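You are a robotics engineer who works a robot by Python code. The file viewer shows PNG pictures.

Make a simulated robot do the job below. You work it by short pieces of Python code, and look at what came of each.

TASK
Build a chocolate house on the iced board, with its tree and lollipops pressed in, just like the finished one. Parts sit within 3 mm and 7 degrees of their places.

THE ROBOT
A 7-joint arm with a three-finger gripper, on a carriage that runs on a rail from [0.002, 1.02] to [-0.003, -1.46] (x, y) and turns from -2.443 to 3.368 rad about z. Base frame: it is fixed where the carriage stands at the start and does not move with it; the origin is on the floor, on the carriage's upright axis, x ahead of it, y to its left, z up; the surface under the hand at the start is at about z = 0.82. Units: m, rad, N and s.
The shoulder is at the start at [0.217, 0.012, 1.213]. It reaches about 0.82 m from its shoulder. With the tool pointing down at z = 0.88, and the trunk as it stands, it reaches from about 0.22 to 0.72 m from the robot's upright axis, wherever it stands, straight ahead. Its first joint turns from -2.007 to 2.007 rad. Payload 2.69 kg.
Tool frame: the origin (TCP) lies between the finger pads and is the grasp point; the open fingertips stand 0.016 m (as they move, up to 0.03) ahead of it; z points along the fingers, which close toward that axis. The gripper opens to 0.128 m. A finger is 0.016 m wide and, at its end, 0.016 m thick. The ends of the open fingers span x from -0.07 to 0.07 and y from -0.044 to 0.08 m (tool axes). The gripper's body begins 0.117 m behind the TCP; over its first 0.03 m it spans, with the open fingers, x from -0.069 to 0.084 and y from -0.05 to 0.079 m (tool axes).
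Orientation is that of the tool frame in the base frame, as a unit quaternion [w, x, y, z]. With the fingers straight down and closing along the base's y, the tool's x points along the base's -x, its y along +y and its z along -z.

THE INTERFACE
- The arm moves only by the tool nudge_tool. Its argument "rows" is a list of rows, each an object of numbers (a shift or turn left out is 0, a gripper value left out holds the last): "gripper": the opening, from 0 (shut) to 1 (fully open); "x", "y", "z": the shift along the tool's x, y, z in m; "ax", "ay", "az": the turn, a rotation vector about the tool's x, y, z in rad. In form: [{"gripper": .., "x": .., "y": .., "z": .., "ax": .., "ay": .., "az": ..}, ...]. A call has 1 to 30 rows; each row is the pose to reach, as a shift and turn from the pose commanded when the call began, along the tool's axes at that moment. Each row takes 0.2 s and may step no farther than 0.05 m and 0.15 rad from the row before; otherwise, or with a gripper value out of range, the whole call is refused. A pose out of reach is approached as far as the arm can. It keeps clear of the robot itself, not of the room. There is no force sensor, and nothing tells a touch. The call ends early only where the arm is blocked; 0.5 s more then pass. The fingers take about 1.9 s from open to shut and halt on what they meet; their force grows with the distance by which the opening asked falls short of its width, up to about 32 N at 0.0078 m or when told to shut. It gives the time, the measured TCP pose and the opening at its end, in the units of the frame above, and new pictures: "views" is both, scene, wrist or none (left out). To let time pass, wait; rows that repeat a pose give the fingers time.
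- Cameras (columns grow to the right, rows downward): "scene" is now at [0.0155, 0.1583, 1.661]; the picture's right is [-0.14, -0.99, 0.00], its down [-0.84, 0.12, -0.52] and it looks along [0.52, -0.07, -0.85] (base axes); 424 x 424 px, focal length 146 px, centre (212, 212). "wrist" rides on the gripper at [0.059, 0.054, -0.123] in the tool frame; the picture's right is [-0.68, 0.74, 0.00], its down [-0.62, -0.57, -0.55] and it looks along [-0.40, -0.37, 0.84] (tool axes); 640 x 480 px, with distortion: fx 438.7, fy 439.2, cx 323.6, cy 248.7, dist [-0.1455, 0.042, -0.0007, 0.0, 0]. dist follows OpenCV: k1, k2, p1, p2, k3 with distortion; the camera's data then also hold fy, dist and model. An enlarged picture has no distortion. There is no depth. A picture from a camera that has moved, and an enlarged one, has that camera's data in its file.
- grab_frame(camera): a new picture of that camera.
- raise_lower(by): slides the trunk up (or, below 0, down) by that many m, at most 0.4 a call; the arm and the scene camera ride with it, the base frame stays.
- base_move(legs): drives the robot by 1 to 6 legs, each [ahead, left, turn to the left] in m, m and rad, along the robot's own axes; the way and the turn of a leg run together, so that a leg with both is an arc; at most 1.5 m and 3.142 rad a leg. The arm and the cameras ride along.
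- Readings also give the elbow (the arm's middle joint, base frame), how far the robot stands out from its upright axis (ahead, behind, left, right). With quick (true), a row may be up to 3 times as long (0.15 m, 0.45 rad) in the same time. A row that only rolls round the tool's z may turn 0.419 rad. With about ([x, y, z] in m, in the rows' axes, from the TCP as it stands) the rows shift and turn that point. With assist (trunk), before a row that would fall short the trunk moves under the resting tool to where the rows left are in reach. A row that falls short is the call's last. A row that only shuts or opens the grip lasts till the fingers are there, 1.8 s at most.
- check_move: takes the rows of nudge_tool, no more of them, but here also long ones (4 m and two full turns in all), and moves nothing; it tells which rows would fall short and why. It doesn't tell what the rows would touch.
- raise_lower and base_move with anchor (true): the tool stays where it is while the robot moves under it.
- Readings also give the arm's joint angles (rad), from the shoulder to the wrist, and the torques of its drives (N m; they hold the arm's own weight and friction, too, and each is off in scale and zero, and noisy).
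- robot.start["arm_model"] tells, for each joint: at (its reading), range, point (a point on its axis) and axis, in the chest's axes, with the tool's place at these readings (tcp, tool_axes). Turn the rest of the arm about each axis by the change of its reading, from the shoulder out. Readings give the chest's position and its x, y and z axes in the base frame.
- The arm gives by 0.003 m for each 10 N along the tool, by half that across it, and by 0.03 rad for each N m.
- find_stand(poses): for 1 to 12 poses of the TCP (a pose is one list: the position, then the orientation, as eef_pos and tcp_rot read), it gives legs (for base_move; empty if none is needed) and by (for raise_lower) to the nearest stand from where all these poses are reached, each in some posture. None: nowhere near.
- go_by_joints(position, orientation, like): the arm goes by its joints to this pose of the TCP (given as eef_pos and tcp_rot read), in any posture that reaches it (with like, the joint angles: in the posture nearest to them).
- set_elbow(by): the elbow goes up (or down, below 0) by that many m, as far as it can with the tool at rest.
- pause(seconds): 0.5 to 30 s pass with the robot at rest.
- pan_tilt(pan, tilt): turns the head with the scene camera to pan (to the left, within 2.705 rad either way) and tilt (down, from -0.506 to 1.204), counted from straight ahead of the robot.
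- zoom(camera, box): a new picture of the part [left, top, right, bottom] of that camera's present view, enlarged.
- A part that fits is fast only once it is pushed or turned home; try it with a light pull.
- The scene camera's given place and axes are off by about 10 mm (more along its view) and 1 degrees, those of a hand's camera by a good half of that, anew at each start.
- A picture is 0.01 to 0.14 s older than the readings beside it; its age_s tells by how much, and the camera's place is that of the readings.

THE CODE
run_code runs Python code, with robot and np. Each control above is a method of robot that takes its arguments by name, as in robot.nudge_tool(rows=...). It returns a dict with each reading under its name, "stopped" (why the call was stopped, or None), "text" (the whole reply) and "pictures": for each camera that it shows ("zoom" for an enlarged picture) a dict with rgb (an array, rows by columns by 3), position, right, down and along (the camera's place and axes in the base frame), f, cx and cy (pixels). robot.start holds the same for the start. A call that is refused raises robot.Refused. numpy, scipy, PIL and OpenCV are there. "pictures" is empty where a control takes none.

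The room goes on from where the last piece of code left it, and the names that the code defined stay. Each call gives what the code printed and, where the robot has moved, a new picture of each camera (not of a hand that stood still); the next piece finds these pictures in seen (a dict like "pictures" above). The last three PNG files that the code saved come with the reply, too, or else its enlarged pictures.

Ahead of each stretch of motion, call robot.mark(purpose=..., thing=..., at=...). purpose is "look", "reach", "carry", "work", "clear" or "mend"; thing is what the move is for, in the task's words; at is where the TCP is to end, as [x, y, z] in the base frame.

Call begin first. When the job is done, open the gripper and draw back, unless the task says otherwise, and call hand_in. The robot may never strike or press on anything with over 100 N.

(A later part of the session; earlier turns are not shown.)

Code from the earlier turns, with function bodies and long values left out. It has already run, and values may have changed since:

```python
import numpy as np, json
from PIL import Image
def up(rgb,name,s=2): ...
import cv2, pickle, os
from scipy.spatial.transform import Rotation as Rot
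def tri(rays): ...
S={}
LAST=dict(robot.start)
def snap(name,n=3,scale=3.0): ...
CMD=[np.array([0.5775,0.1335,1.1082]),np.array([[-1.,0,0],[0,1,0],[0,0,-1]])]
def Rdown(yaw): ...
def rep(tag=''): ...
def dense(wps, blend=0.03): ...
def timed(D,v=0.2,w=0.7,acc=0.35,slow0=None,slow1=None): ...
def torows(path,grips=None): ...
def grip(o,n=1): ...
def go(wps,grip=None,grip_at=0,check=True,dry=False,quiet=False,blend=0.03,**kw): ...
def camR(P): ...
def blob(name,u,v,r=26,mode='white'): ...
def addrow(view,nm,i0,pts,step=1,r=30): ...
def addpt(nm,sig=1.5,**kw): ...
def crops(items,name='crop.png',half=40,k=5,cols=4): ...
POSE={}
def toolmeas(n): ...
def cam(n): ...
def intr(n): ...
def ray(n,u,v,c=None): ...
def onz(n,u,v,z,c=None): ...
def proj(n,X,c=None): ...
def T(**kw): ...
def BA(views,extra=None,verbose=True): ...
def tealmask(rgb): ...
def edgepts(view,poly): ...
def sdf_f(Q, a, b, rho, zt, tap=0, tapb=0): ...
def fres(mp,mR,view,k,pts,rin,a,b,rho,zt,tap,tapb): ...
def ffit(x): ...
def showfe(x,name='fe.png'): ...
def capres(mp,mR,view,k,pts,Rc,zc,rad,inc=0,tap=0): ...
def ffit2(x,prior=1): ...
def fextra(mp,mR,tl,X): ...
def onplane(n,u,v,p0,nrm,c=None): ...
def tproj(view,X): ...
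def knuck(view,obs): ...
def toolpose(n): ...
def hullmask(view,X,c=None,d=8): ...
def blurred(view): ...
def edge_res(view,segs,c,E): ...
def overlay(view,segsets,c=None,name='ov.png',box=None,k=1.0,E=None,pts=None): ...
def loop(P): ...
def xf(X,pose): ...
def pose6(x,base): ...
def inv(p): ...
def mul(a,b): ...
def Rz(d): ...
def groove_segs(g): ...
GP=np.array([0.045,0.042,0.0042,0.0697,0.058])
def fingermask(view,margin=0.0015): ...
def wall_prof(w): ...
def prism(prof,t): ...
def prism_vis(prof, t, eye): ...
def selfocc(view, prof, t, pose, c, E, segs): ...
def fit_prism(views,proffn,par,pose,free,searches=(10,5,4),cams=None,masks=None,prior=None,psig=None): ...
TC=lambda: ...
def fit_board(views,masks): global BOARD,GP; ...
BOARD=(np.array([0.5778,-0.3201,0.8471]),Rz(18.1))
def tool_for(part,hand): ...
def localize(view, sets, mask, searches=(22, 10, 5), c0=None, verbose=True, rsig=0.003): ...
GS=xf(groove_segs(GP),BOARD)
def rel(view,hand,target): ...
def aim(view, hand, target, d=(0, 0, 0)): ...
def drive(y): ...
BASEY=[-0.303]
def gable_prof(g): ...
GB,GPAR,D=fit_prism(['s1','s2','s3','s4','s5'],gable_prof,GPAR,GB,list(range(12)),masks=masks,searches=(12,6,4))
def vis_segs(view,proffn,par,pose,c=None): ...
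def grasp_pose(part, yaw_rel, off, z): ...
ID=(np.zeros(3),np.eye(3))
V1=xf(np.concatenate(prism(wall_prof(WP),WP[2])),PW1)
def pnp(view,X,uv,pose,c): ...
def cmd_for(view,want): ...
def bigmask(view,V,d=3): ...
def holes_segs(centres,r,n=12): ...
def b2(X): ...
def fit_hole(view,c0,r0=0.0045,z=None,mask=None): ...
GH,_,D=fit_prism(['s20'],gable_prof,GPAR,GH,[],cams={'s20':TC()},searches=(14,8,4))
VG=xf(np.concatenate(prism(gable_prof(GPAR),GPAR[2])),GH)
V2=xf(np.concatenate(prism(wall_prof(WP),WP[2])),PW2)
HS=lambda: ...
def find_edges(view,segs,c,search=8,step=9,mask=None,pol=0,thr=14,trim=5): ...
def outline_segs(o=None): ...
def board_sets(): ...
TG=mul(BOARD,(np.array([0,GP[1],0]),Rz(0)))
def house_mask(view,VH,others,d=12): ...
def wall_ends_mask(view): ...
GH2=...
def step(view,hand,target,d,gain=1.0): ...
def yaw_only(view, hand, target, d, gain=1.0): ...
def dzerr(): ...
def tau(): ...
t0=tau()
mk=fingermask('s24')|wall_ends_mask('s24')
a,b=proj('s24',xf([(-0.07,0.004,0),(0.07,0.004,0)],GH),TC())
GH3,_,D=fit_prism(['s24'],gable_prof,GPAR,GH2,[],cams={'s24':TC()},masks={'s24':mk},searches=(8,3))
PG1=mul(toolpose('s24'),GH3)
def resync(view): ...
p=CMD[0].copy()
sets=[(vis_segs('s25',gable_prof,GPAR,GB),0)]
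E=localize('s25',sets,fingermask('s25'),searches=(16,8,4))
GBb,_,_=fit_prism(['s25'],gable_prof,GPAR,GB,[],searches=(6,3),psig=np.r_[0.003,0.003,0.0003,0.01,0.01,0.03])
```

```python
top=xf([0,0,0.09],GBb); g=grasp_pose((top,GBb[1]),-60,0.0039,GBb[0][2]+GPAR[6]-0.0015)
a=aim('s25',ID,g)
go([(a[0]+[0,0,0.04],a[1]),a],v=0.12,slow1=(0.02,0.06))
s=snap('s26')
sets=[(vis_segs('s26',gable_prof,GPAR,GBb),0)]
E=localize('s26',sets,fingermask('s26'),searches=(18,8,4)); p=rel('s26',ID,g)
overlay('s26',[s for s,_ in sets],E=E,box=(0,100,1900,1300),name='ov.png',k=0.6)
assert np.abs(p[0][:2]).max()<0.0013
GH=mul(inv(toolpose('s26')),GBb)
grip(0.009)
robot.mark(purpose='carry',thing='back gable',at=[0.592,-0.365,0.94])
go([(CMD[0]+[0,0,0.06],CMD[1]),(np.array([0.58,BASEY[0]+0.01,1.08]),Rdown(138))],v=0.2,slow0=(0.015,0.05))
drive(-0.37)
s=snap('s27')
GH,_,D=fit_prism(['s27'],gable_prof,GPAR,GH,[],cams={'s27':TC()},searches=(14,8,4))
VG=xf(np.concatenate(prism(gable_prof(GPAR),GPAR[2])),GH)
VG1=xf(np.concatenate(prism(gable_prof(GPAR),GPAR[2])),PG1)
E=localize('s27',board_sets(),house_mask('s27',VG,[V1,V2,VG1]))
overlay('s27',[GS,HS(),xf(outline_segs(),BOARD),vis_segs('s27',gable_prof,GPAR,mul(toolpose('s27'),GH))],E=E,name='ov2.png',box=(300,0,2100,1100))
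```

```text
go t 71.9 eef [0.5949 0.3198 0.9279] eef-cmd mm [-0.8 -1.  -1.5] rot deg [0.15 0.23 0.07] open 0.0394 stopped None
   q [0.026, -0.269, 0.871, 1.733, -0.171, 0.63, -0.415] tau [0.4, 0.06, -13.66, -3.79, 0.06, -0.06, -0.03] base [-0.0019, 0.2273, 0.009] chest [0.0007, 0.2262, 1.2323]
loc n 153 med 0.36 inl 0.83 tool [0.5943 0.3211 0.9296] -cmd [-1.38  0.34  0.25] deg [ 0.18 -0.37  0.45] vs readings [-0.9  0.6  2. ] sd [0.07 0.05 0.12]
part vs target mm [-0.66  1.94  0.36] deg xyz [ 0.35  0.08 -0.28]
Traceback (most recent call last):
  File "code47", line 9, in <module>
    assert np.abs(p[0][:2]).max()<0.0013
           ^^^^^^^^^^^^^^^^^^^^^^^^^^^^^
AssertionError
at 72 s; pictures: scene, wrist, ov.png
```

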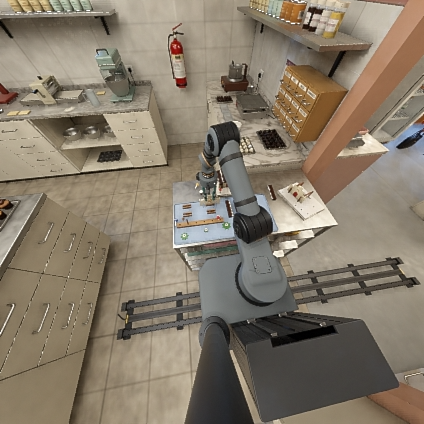

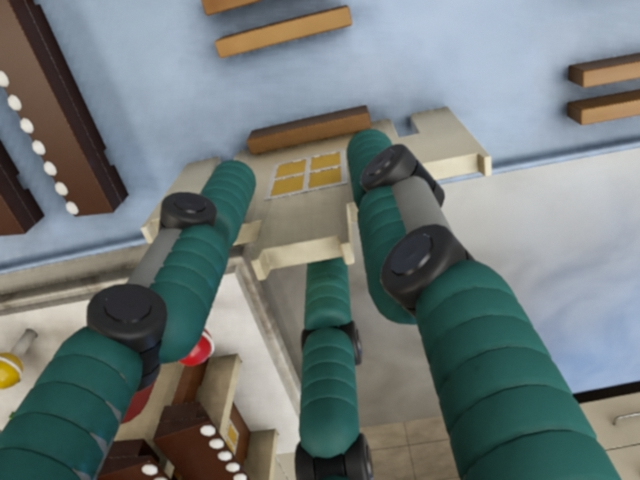

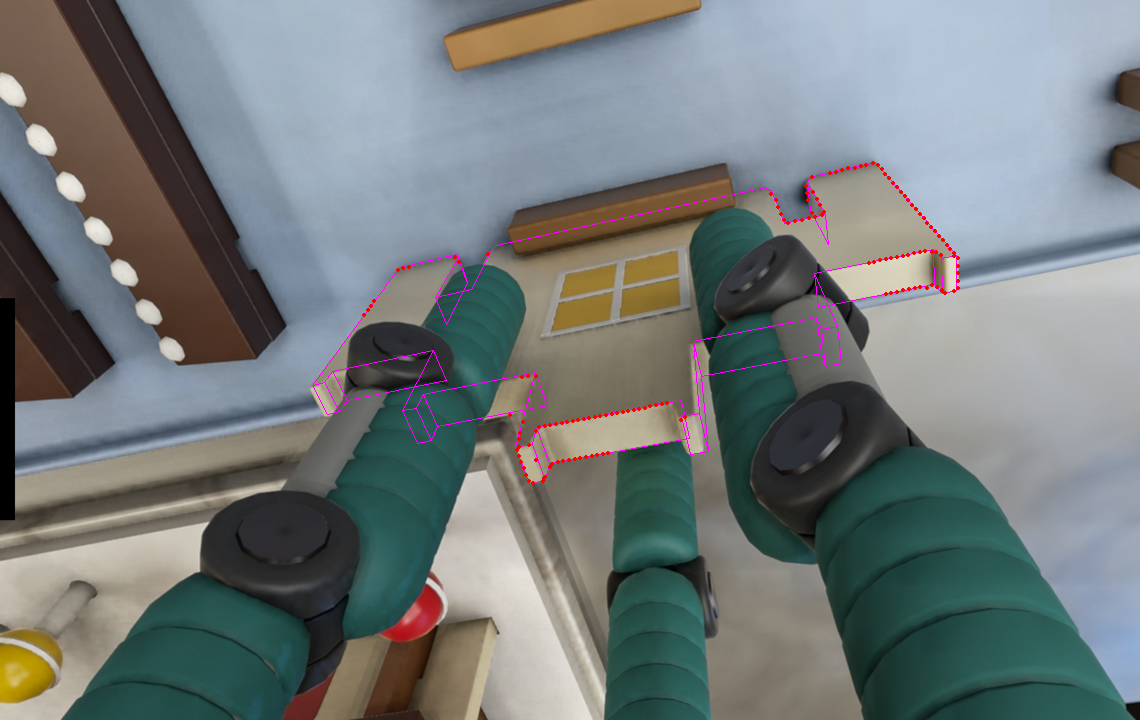

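```python
GH=mul(inv((toolpose('s26')[0]+[0,-0.0017,0],toolpose('s26')[1])),GBb)
go([(CMD[0]+[0,-0.0014,0],CMD[1])],v=0.02,grip=0.024,quiet=True)
grip(0.009)
robot.mark(purpose='carry',thing='back gable',at=[0.592,-0.365,0.94])
go([(CMD[0]+[0,0,0.06],CMD[1]),(np.array([0.58,BASEY[0]+0.01,1.08]),Rdown(138))],v=0.2,slow0=(0.015,0.05))
drive(-0.37)
s=snap('s27')
GH,_,D=fit_prism(['s27'],gable_prof,GPAR,GH,[],cams={'s27':TC()},searches=(14,8,4))
VG=xf(np.concatenate(prism(gable_prof(GPAR),GPAR[2])),GH)
VG1=xf(np.concatenate(prism(gable_prof(GPAR),GPAR[2])),PG1)
E=localize('s27',board_sets(),house_mask('s27',VG,[V1,V2,VG1]))
overlay('s27',[GS,HS(),xf(outline_segs(),BOARD),vis_segs('s27',gable_prof,GPAR,mul(toolpose('s27'),GH))],E=E,name='ov2.png',box=(300,0,2100,1100))
```

```text
grip t 73.7 eef [0.5953 0.3199 0.9282] eef-cmd mm [-0.4  0.5 -1.2] rot deg [0.07 0.09 0.07] open 0.0154 stopped None
   q [0.028, -0.269, 0.871, 1.737, -0.171, 0.627, -0.417] tau [0.36, 0.25, -13.41, -3.37, 0.01, 0.12, -0.05] base [-0.0019, 0.2273, 0.009] chest [0.0006, 0.2263, 1.2323]
go t 77.8 eef [0.5802 0.2426 1.0791] eef-cmd mm [ 0.2  0.1 -0.9] rot deg [-0.   -0.    0.06] open 0.0154 stopped None
   q [0.333, -0.494, 0.494, 1.71, -0.295, 1.098, -2.538] tau [0.65, 0.12, -11.93, -5.57, 0.05, 0.07, -0.02] base [-0.0019, 0.2273, 0.009] chest [0.0007, 0.2262, 1.2323]
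drive t 81.3 eef [ 0.5779 -0.351   1.0791] eef-cmd mm [ 0.2  0.1 -0.9] rot deg [0.04 0.11 0.53] open 0.0154 stopped None
   q [0.333, -0.494, 0.494, 1.71, -0.295, 1.098, -2.534] tau [0.37, 0.6, -11.83, -5.5, -0.12, 0.12, -0.01] base [-0.0014, -0.3758, 0.017] chest [-0.0004, -0.3735, 1.2328]
n 270 median |r| 0.31 pos [-0.003  -0.0023  0.1026] sd mm [0.0325 0.0432 0.0865] euler zyx [ 120.34    0.17 -179.73] sd [0.04 0.04 0.03]
loc n 335 med 0.25 inl 0.96 tool [ 0.5791 -0.3529  1.0793] -cmd [ 1.41 -1.79 -0.71] deg [0.16 0.36 0.55] vs readings [ 0.1 -1.5  0.1] sd [0.37 0.44 0.1 ]
at 81 s; pictures: scene, wrist, ov2.png
```

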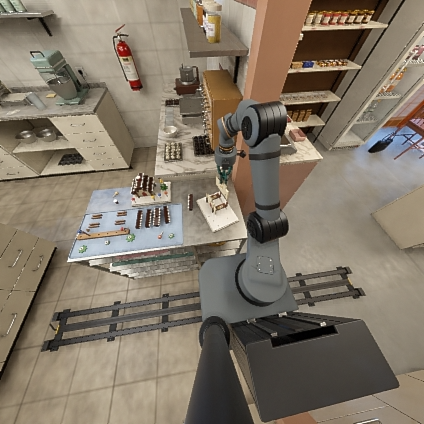

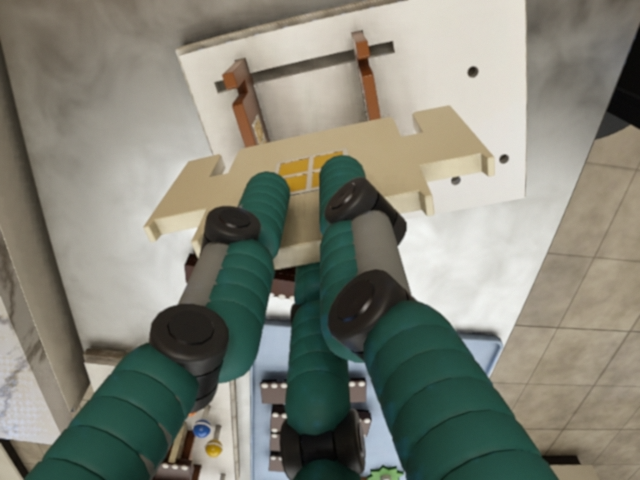

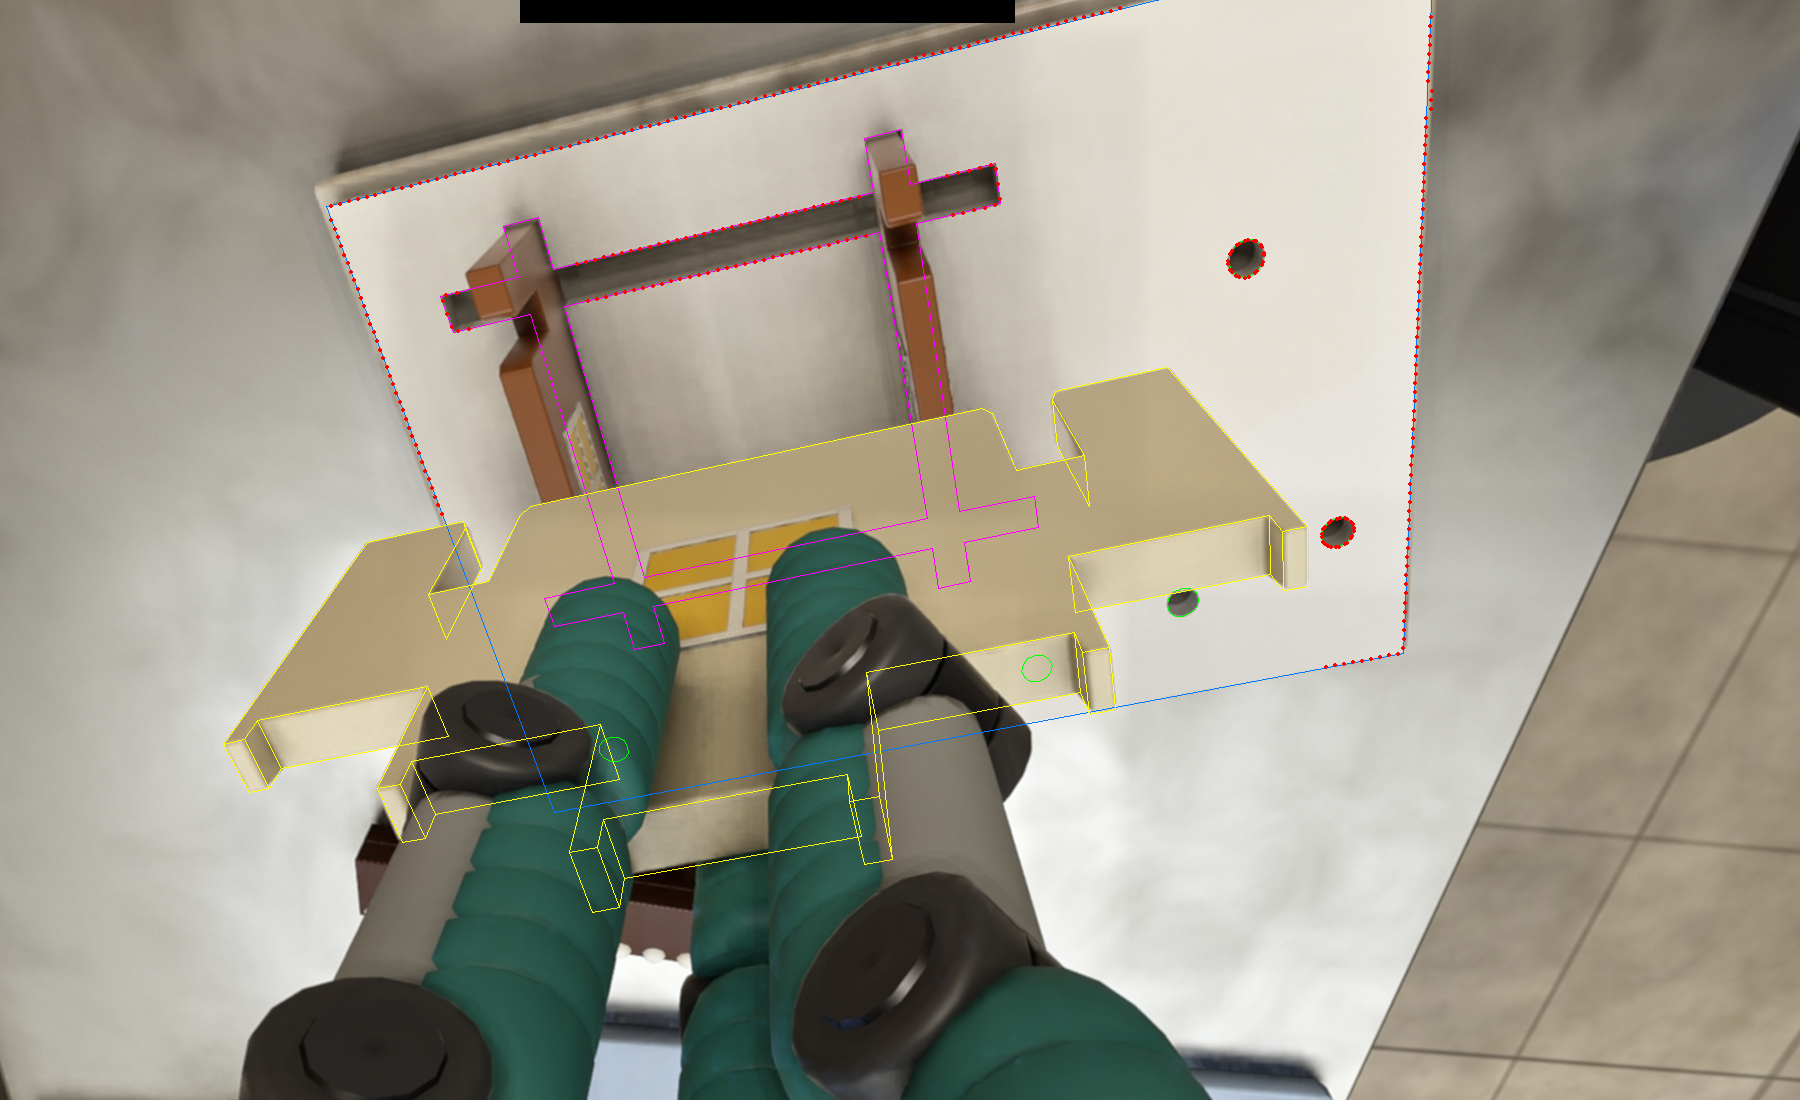

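```python
def blank():
    Image.new('RGB',(8,8)).save('b.png')
TG2=mul(BOARD,(np.array([0,-GP[1],0]),Rz(180)))
a=aim('s27',GH,TG2,(0,0,0.055))
go([(a[0]+[0,0,0.03],a[1]),a],v=0.1,slow1=(0.012,0.04),blend=0.02)
s=snap('s28')
E=localize('s28',board_sets(),house_mask('s28',VG,[V1,V2,VG1]))
p=rel('s28',GH,TG2)
assert np.abs(p[0][:2]).max()<0.0016
go([aim('s28',GH,TG2,(0,0,0.0022))],v=0.045,slow1=(0.008,0.02))
s=snap('s29')
E=localize('s29',board_sets(),house_mask('s29',VG,[V1,V2,VG1]))
GH2,_,D=fit_prism(['s29'],gable_prof,GPAR,GH,[],cams={'s29':TC()},masks={'s29':fingermask('s29')|wall_ends_mask('s29')},searches=(5,3))
rel('s29',GH2,TG2)
overlay('s29',[GS,HS(),xf(outline_segs(),BOARD),vis_segs('s29',gable_prof,GPAR,mul(toolpose('s29'),GH2))],E=E,name='ov.png',box=(450,250,1700,950),k=1.2)
```

```text
go t 83.2 eef [ 0.5907 -0.3652  1.0045] eef-cmd mm [ 0.6 -1.8 -0.5] rot deg [-0.12  0.18  0.66] open 0.0154 stopped None
   q [0.36, -0.496, 0.672, 1.747, -0.22, 0.834, -2.478] tau [0.36, 0.11, -13.2, -4.77, -0.04, 0.04, -0.08] base [-0.0014, -0.3762, 0.017] chest [-0.0014, -0.3744, 1.2338]
loc n 442 med 0.08 inl 1.0 tool [ 0.5911 -0.3662  1.0043] -cmd [ 0.99 -2.79 -0.72] deg [0.02 0.38 0.76] vs readings [ 0.1 -1.5 -0.3] sd [0.21 0.17 0.09]
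part vs target mm [ 0.84  1.06 54.98] deg xyz [ 0.13 -0.07  0.22]
go t 85.1 eef [ 0.5915 -0.3642  0.9519] eef-cmd mm [ 0.9 -1.8 -0.3] rot deg [0.1  0.18 0.73] open 0.0154 stopped None
   q [0.368, -0.506, 0.799, 1.765, -0.164, 0.661, -2.431] tau [1.02, 0.13, -13.77, -3.65, 0.03, -0.02, -0.02] base [-0.0014, -0.3762, 0.017] chest [-0.0013, -0.3744, 1.2338]
loc n 382 med 0.09 inl 1.0 tool [ 0.5912 -0.3655  0.9518] -cmd [ 0.66 -3.14 -0.47] deg [0.18 0.24 0.73] vs readings [-0.4 -1.   0.2] sd [0.18 0.13 0.09]
n 219 median |r| 0.2 pos [-0.003  -0.0024  0.1028] sd mm [0.0373 0.0439 0.1004] euler zyx [ 120.34    0.15 -179.68] sd [0.04 0.04 0.03]
part vs target mm [0.09 0.01 2.24] deg xyz [-0.06  0.19 -0.04]
at 85 s; pictures: scene, wrist, ov.png
```

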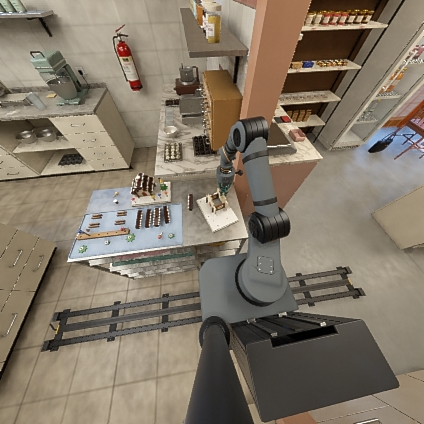

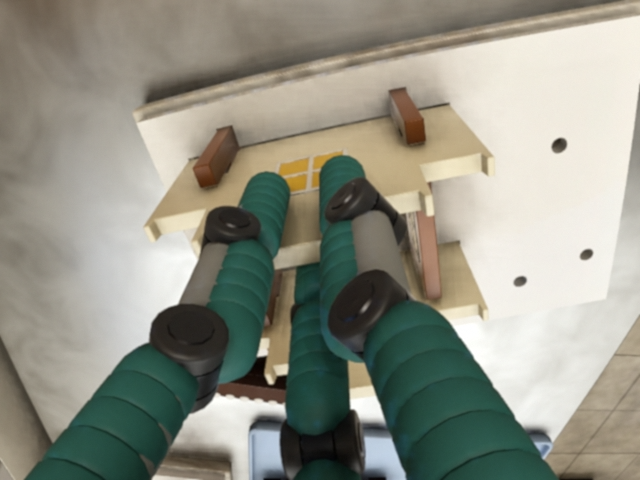

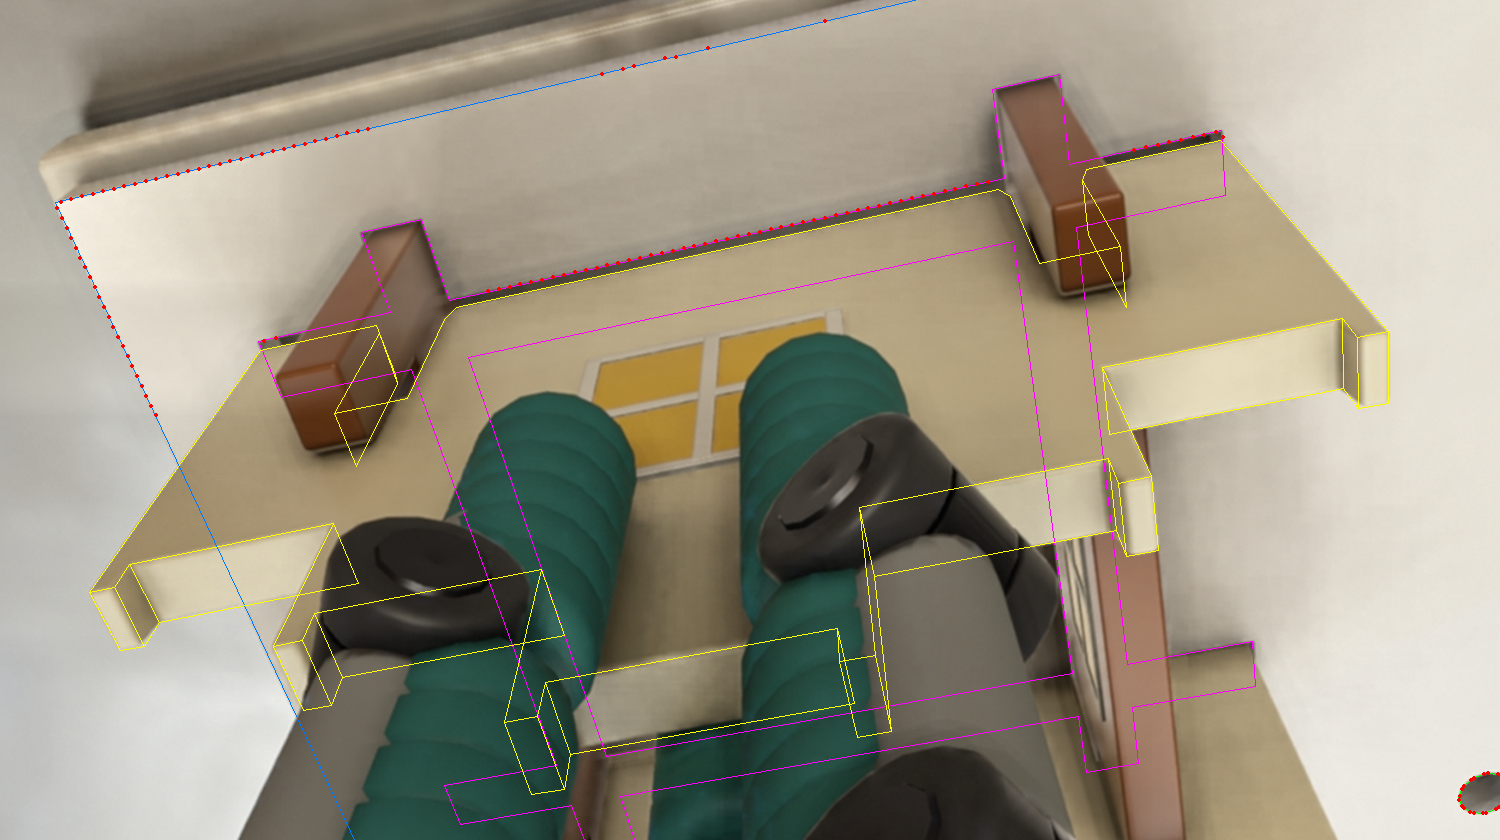

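```python
t0=tau(); e0=dzerr()
go([(CMD[0]+[0,0,-0.006],CMD[1])],v=0.015)
print('dtau',tau()-t0,dzerr()-e0)
if dzerr()-e0<0.0018 and (tau()-t0)[2]<1.6:
    go([(CMD[0]+[0,0,-0.0075],CMD[1])],v=0.025)
s=snap('s30')
E=localize('s30',board_sets(),house_mask('s30',VG,[V1,V2,VG1]),searches=(14,5,3))
mk=fingermask('s30')|wall_ends_mask('s30'); a,b=proj('s30',xf([(-0.07,0.004,0),(0.07,0.004,0)],GH),TC()); cv2.line(mk,tuple(a.astype(int)),tuple(b.astype(int)),1,60)
GH3,_,D=fit_prism(['s30'],gable_prof,GPAR,GH2,[],cams={'s30':TC()},masks={'s30':mk},searches=(8,3))
rel('s30',GH3,TG2); PG2=mul(toolpose('s30'),GH3)
overlay('s30',[GS,vis_segs('s30',gable_prof,GPAR,PG2),vis_segs('s30',gable_prof,GPAR,PG1)],E=E,name='ov.png',box=(450,250,1800,1450),k=1)
```

```text
go t 86.1 eef [ 0.5915 -0.363   0.9485] eef-cmd mm [ 0.9 -0.6  2.3] rot deg [-0.12  0.27  0.73] open 0.0154 stopped None
   q [0.367, -0.504, 0.813, 1.759, -0.164, 0.656, -2.428] tau [0.7, -0.42, -11.1, -1.99, 0.03, 0.37, 0.01] base [-0.0014, -0.3762, 0.017] chest [-0.0016, -0.3744, 1.2339]
dtau [-0.32 -0.55  2.67  1.66  0.    0.39  0.03] 0.0026000000000000467
loc n 326 med 0.07 inl 1.0 tool [ 0.5914 -0.3652  0.9476] -cmd [ 0.87 -2.79  1.4 ] deg [0.11 0.42 0.72] vs readings [-1.  -2.1 -0.6] sd [0.18 0.13 0.09]
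n 152 median |r| 0.37 pos [-0.0032 -0.0018  0.103 ] sd mm [0.0776 0.0527 0.0992] euler zyx [ 120.4     0.53 -179.47] sd [0.05 0.09 0.03]
part vs target mm [ 0.73 -0.07 -2.09] deg xyz [ 0.16 -0.37 -0.09]
at 86 s; pictures: scene, wrist, ov.png
```

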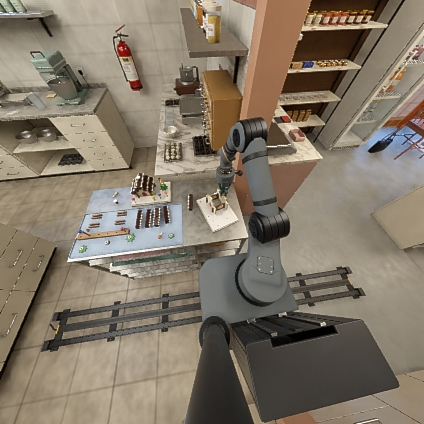

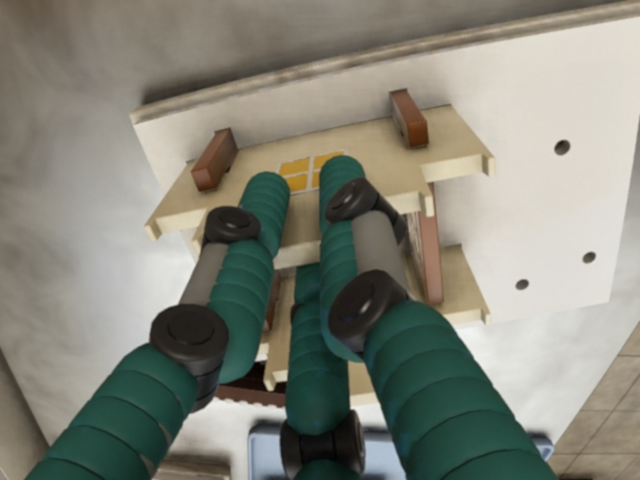

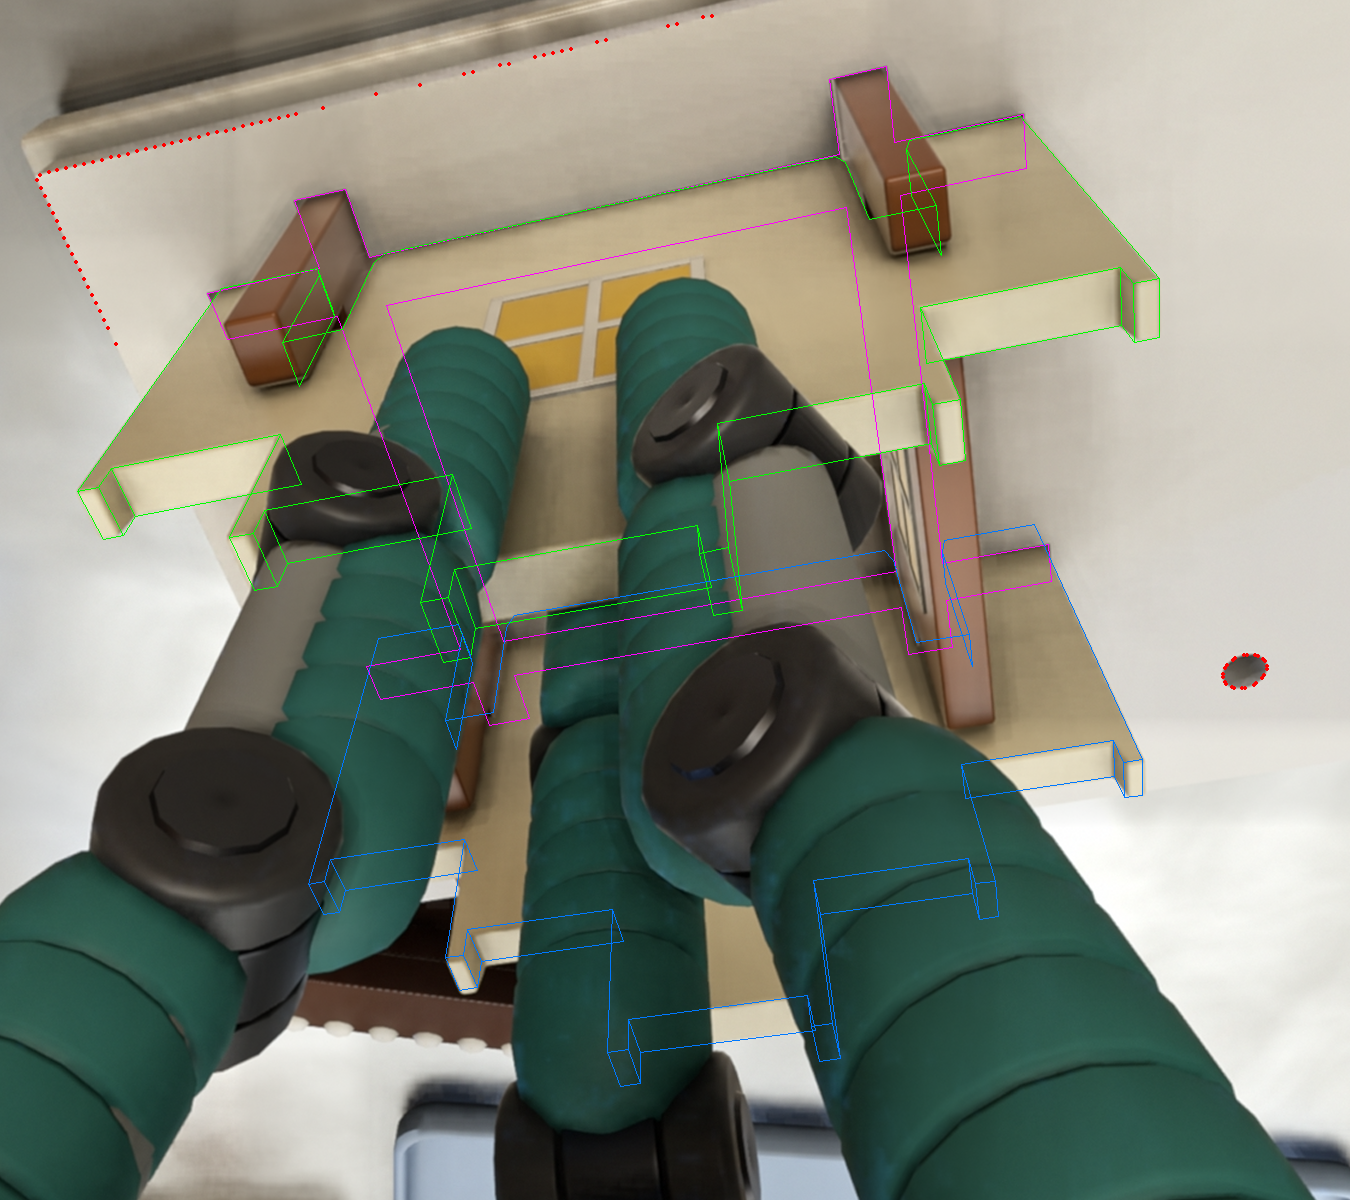

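```python
robot.mark(purpose='mend',thing='back gable',at=[0.592,-0.365,0.941])
xg=TG2[1][:,0]; c=CMD[0].copy()
go([(c+[0,0,0.0016]-xg*0.0004,CMD[1],0.0003),(c+[0,0,0.0016]-xg*0.0018,CMD[1],0.0003),(c+[0,0,-0.0005]-xg*0.0018,CMD[1])],v=0.005)
s=snap('s31')
E=localize('s31',board_sets(),house_mask('s31',VG,[V1,V2,VG1]),searches=(14,5,3))
GH3,_,D=fit_prism(['s31'],gable_prof,GPAR,GH3,[],cams={'s31':TC()},masks={'s31':mk},searches=(8,3))
rel('s31',GH3,TG2); PG2=mul(toolpose('s31'),GH3)
overlay('s31',[GS,vis_segs('s31',gable_prof,GPAR,PG2)],E=E,name='ov.png',box=(450,250,1700,950),k=1.2)
```

```text
go t 87.7 eef [ 0.5931 -0.3629  0.9453] eef-cmd mm [ 0.8 -1.1 -0.4] rot deg [-0.12  0.27  0.73] open 0.0154 stopped None
   q [0.363, -0.501, 0.82, 1.747, -0.166, 0.661, -2.428] tau [1.01, -0.03, -12.55, -3.18, 0.06, -0.02, -0.05] base [-0.0014, -0.3762, 0.017] chest [-0.0015, -0.3743, 1.2338]
loc n 277 med 0.81 inl 0.75 tool [ 0.5945 -0.3623  0.945 ] -cmd [ 2.27 -0.5  -0.77] deg [-0.4   1.1   1.24] vs readings [ 1.   0.7 -0.9] sd [0.25 0.19 0.16]
n 159 median |r| 0.35 pos [-0.004  -0.0004  0.103 ] sd mm [0.0737 0.051  0.095 ] euler zyx [ 120.4     1.71 -179.47] sd [0.05 0.08 0.03]
part vs target mm [-0.04 -1.3  -4.73] deg xyz [ 0.45 -2.35  0.43]
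at 88 s; pictures: scene, wrist, ov.png
```

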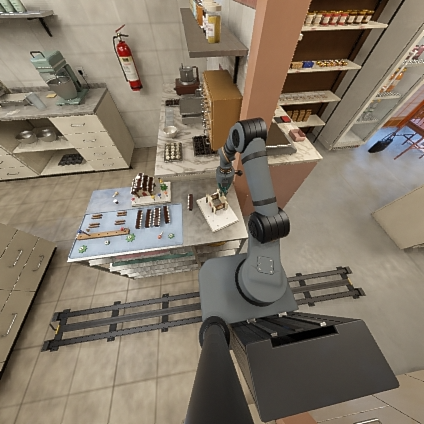

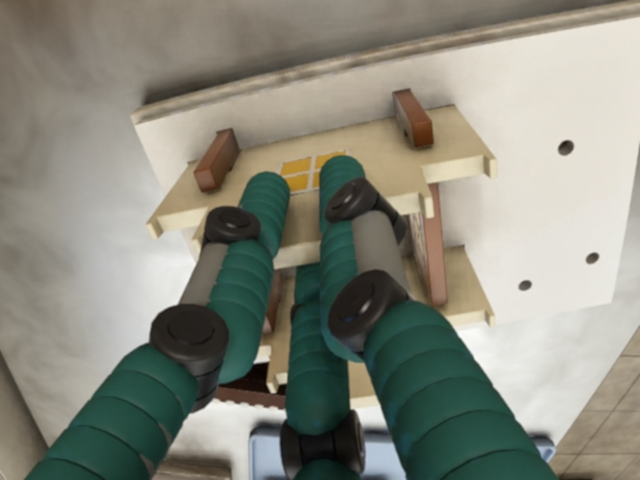

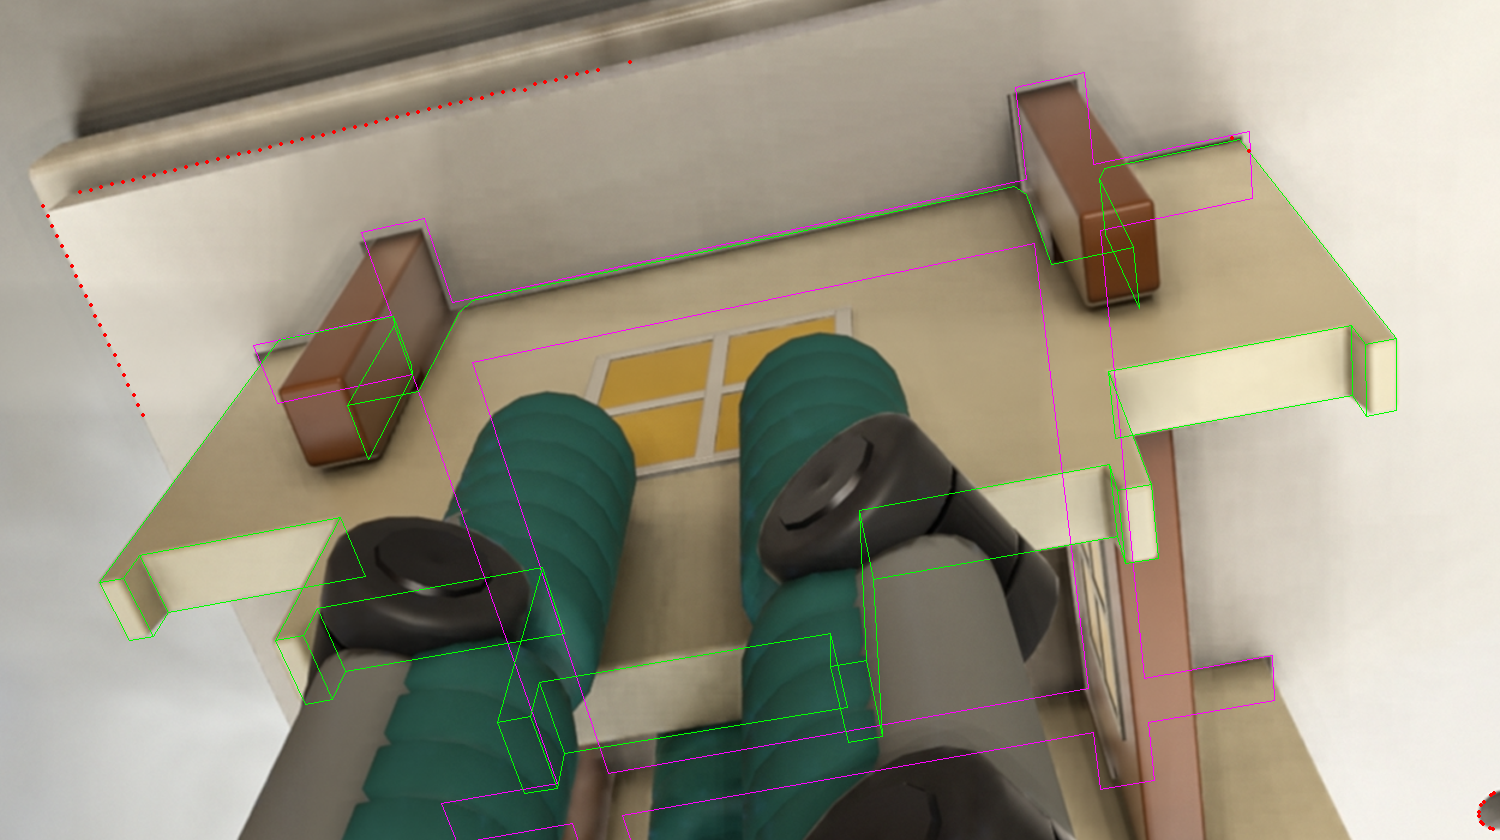

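```python
def guess(view,prev,dz=None):
    # camera pose predicted from the commanded motion since a located view
    t=toolpose(prev); c0=S[prev]['cmd']; c1=S[view]['cmd']
    p=t[0]+c1[0]-c0[0]; R=c1[1]@c0[1].T@t[1]
    POSE.pop(view,None); p[2]=toolpose(view)[0][2]
    return mul((p,R),TC())
E=localize('s31',board_sets(),house_mask('s31',VG,[V1,V2,VG1]),searches=(7,4,3),c0=guess('s31','s30'))
GH3,_,D=fit_prism(['s31'],gable_prof,GPAR,GH3,[],cams={'s31':TC()},masks={'s31':mk},searches=(10,5,3))
p=rel('s31',GH3,TG2); PG2=mul(toolpose('s31'),GH3)
for sx in(1,-1): print(sx,np.round(xf([sx*0.0697,0,0.0015],p)*1e3,2))
overlay('s31',[GS,vis_segs('s31',gable_prof,GPAR,PG2)],E=E,name='ov.png',box=(450,250,1700,950),k=1.2)
r=robot.zoom(camera='wrist',box=[415,80,495,140]); up(r['pictures']['zoom']['rgb'],'z.png',1)
r=robot.zoom(camera='wrist',box=[160,130,240,190]); up(r['pictures']['zoom']['rgb'],'z2.png',1)
```

```text
loc n 307 med 0.07 inl 0.99 tool [ 0.5931 -0.3645  0.946 ] -cmd [ 0.8  -2.68  0.27] deg [0.02 0.58 0.73] vs readings [-0.4 -1.5  0.2] sd [0.18 0.13 0.09]
n 160 median |r| 0.35 pos [-0.004  -0.0004  0.1029] sd mm [0.0731 0.0512 0.0945] euler zyx [ 120.4     1.71 -179.49] sd [0.05 0.08 0.03]
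part vs target mm [ 0.87 -0.15 -3.69] deg xyz [ 0.18 -1.74 -0.08]
1 [70.5  -0.25 -0.08]
-1 [-68.84  -0.05  -4.3 ]
at 88 s; pictures: ov.png, z.png, z2.png
```

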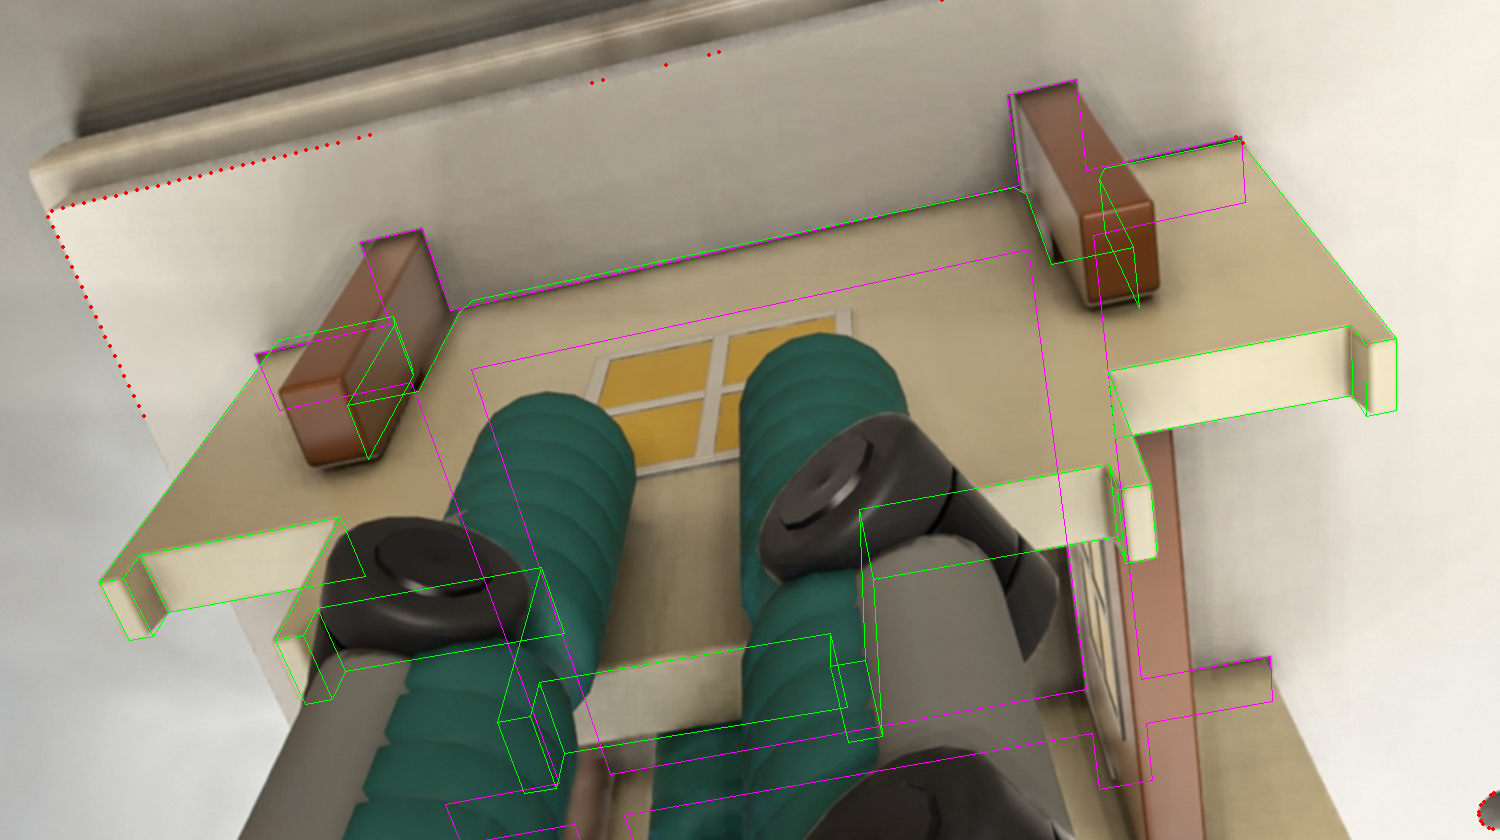

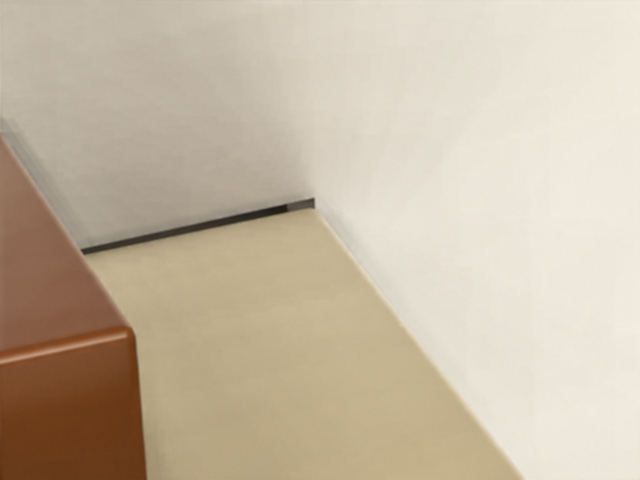

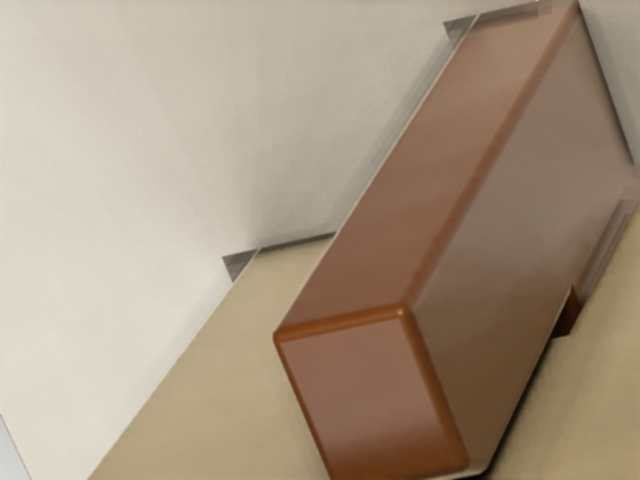

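```python
c=CMD[0].copy(); R0=CMD[1].copy()
go([(c+[0,0,0.002],R0,0.0003),(c+[0,0,0.002]-xg*0.0013,R0)],v=0.008)
cur=(PG2[0]+[0,0,0.0012]-xg*0.001,PG2[1]); piv=xf([-0.0697,0,0.0015],cur)-(toolpose('s31')[0]-S['s31']['cmd'][0])*[1,1,0]; ax=TG2[1][:,1]
Rr=Rot.from_rotvec(ax*np.radians(1.74)).as_matrix()
t0=tau(); e0=dzerr()
go([(piv+Rr@(CMD[0]-piv)+[0,0,-0.001],Rr@CMD[1])],v=0.012,w=0.1)
print('dtau',tau()-t0,dzerr()-e0)
s=snap('s32')
E=localize('s32',board_sets(),house_mask('s32',VG,[V1,V2,VG1]),searches=(9,4,3),c0=guess('s32','s31'))
GH3,_,D=fit_prism(['s32'],gable_prof,GPAR,GH3,[],cams={'s32':TC()},masks={'s32':mk},searches=(10,5,3))
p=rel('s32',GH3,TG2); PG2=mul(toolpose('s32'),GH3)
for sx in(1,-1): print(sx,np.round(xf([sx*0.0697,0,0.0015],p)*1e3,2))
overlay('s32',[GS,vis_segs('s32',gable_prof,GPAR,PG2)],E=E,name='ov.png',box=(450,250,1700,950),k=1.0)
```

```text
go t 88.6 eef [ 0.5927 -0.3636  0.9481] eef-cmd mm [-0.8 -2.2  0.4] rot deg [-0.01  0.22  0.63] open 0.0154 stopped None
   q [0.367, -0.503, 0.817, 1.751, -0.162, 0.66, -2.433] tau [-0.02, 0.75, -13.35, -4.41, -0.01, -0.04, 0.0] base [-0.0014, -0.3762, 0.017] chest [-0.0014, -0.3744, 1.2338]
go t 89.5 eef [ 0.5905 -0.3636  0.944 ] eef-cmd mm [-0.  -1.2 -0.6] rot deg [-0.3   0.31  0.51] open 0.0154 stopped None
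   q [0.382, -0.524, 0.806, 1.801, -0.138, 0.581, -2.409] tau [0.53, 0.36, -13.41, -4.19, -0.03, 0.0, -0.09] base [-0.0014, -0.3762, 0.017] chest [-0.0013, -0.3743, 1.2338]
dtau [ 0.55 -0.39 -0.06  0.22 -0.02  0.04 -0.09] -0.0009973167834342878
loc n 286 med 0.08 inl 0.99 tool [ 0.5909 -0.3651  0.9437] -cmd [ 0.4  -2.77 -0.95] deg [-0.03  0.49  0.67] vs readings [-0.  -1.  -0.7] sd [0.17 0.14 0.08]
n 159 median |r| 0.38 pos [-0.0041 -0.0004  0.1029] sd mm [0.0769 0.052  0.0947] euler zyx [ 120.41    1.73 -179.53] sd [0.05 0.09 0.03]
part vs target mm [-0.1  -0.14 -6.01] deg xyz [ 0.19  0.05 -0.16]
1 [69.6  -0.34 -4.57]
-1 [-69.8    0.05  -4.44]
at 90 s; pictures: scene, wrist, ov.png
```

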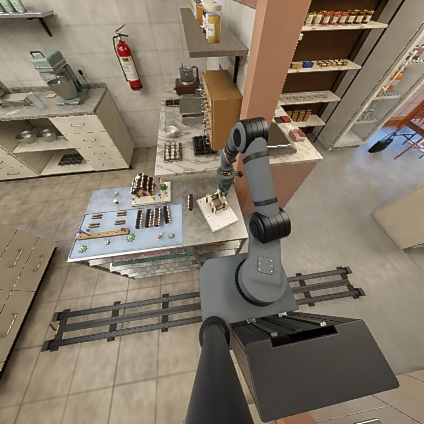

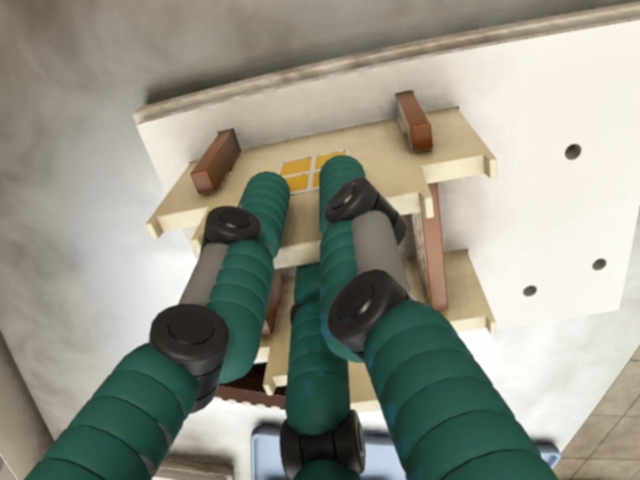

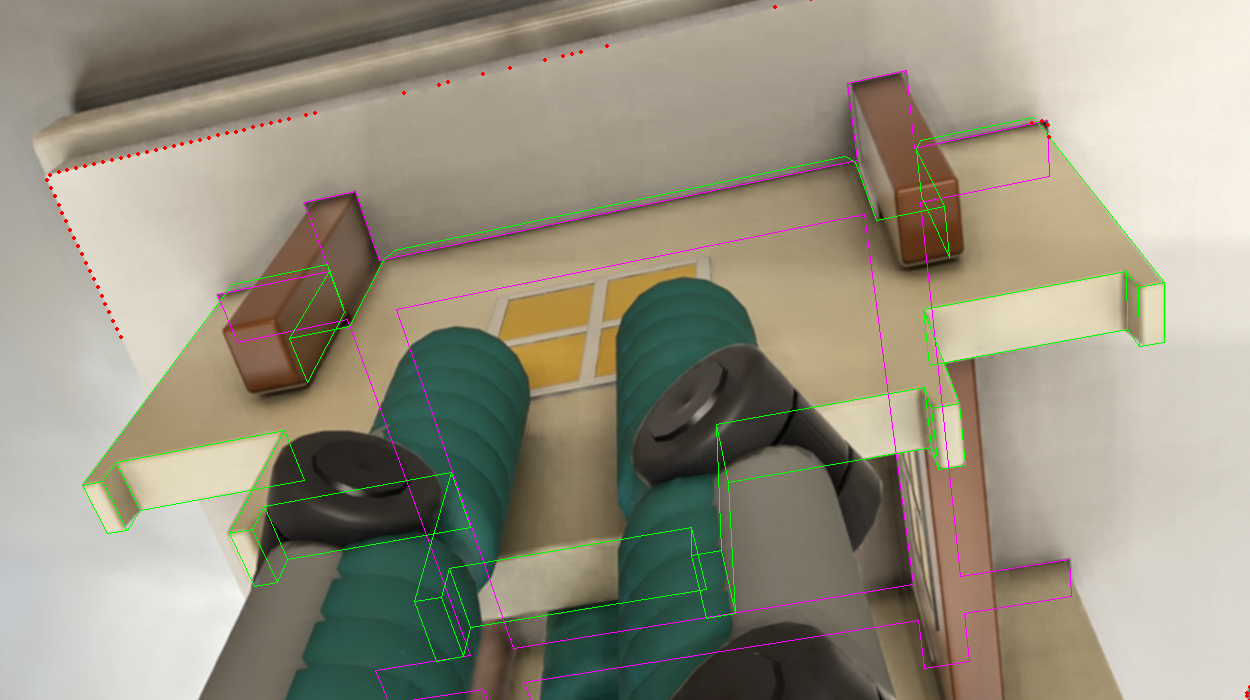

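```python
go([(CMD[0]+[0,0,-0.0055],CMD[1])],v=0.02)
s=snap('s33')
E=localize('s33',board_sets(),house_mask('s33',VG,[V1,V2,VG1]),searches=(9,4,3),c0=guess('s33','s32'))
GH3,_,D=fit_prism(['s33'],gable_prof,GPAR,GH3,[],cams={'s33':TC()},masks={'s33':mk},searches=(10,5,3))
p=rel('s33',GH3,TG2); PG2=mul(toolpose('s33'),GH3)
def cut(view,box,k,name):
    im=Image.fromarray(S[view]['rgb']).crop(box); im=im.resize((int(im.width*k),int(im.height*k)),Image.BICUBIC)
    a=(np.asarray(im)/255.)**0.6; Image.fromarray((a*255).astype(np.uint8)).save(name)
cut('s2',(0,290,620,1080),2,'c1.png'); cut('s0',(1250,380,1750,800),3,'c2.png'); cut('s12',(1380,380,1720,1000),2.2,'c3.png')
```

```text
go t 90.1 eef [ 0.5903 -0.3637  0.9401] eef-cmd mm [-0.2 -1.3  1. ] rot deg [-0.2   0.26  0.51] open 0.0154 stopped None
   q [0.382, -0.522, 0.819, 1.798, -0.133, 0.572, -2.409] tau [0.1, 0.5, -11.39, -2.96, 0.02, -0.03, -0.12] base [-0.0014, -0.3762, 0.017] chest [-0.0018, -0.3738, 1.2333]
loc n 270 med 0.09 inl 0.99 tool [ 0.5908 -0.3655  0.9403] -cmd [ 0.27 -3.12  1.16] deg [0.05 0.43 0.68] vs readings [-0.8 -2.  -0.3] sd [0.19 0.16 0.08]
n 155 median |r| 0.39 pos [-0.004  -0.0005  0.103 ] sd mm [0.0802 0.0533 0.0952] euler zyx [ 120.39    1.61 -179.51] sd [0.05 0.09 0.03]
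part vs target mm [-0.18  0.06 -9.41] deg xyz [ 0.15  0.25 -0.12]
at 90 s; pictures: scene, wrist, c1.png, c2.png, c3.png
```

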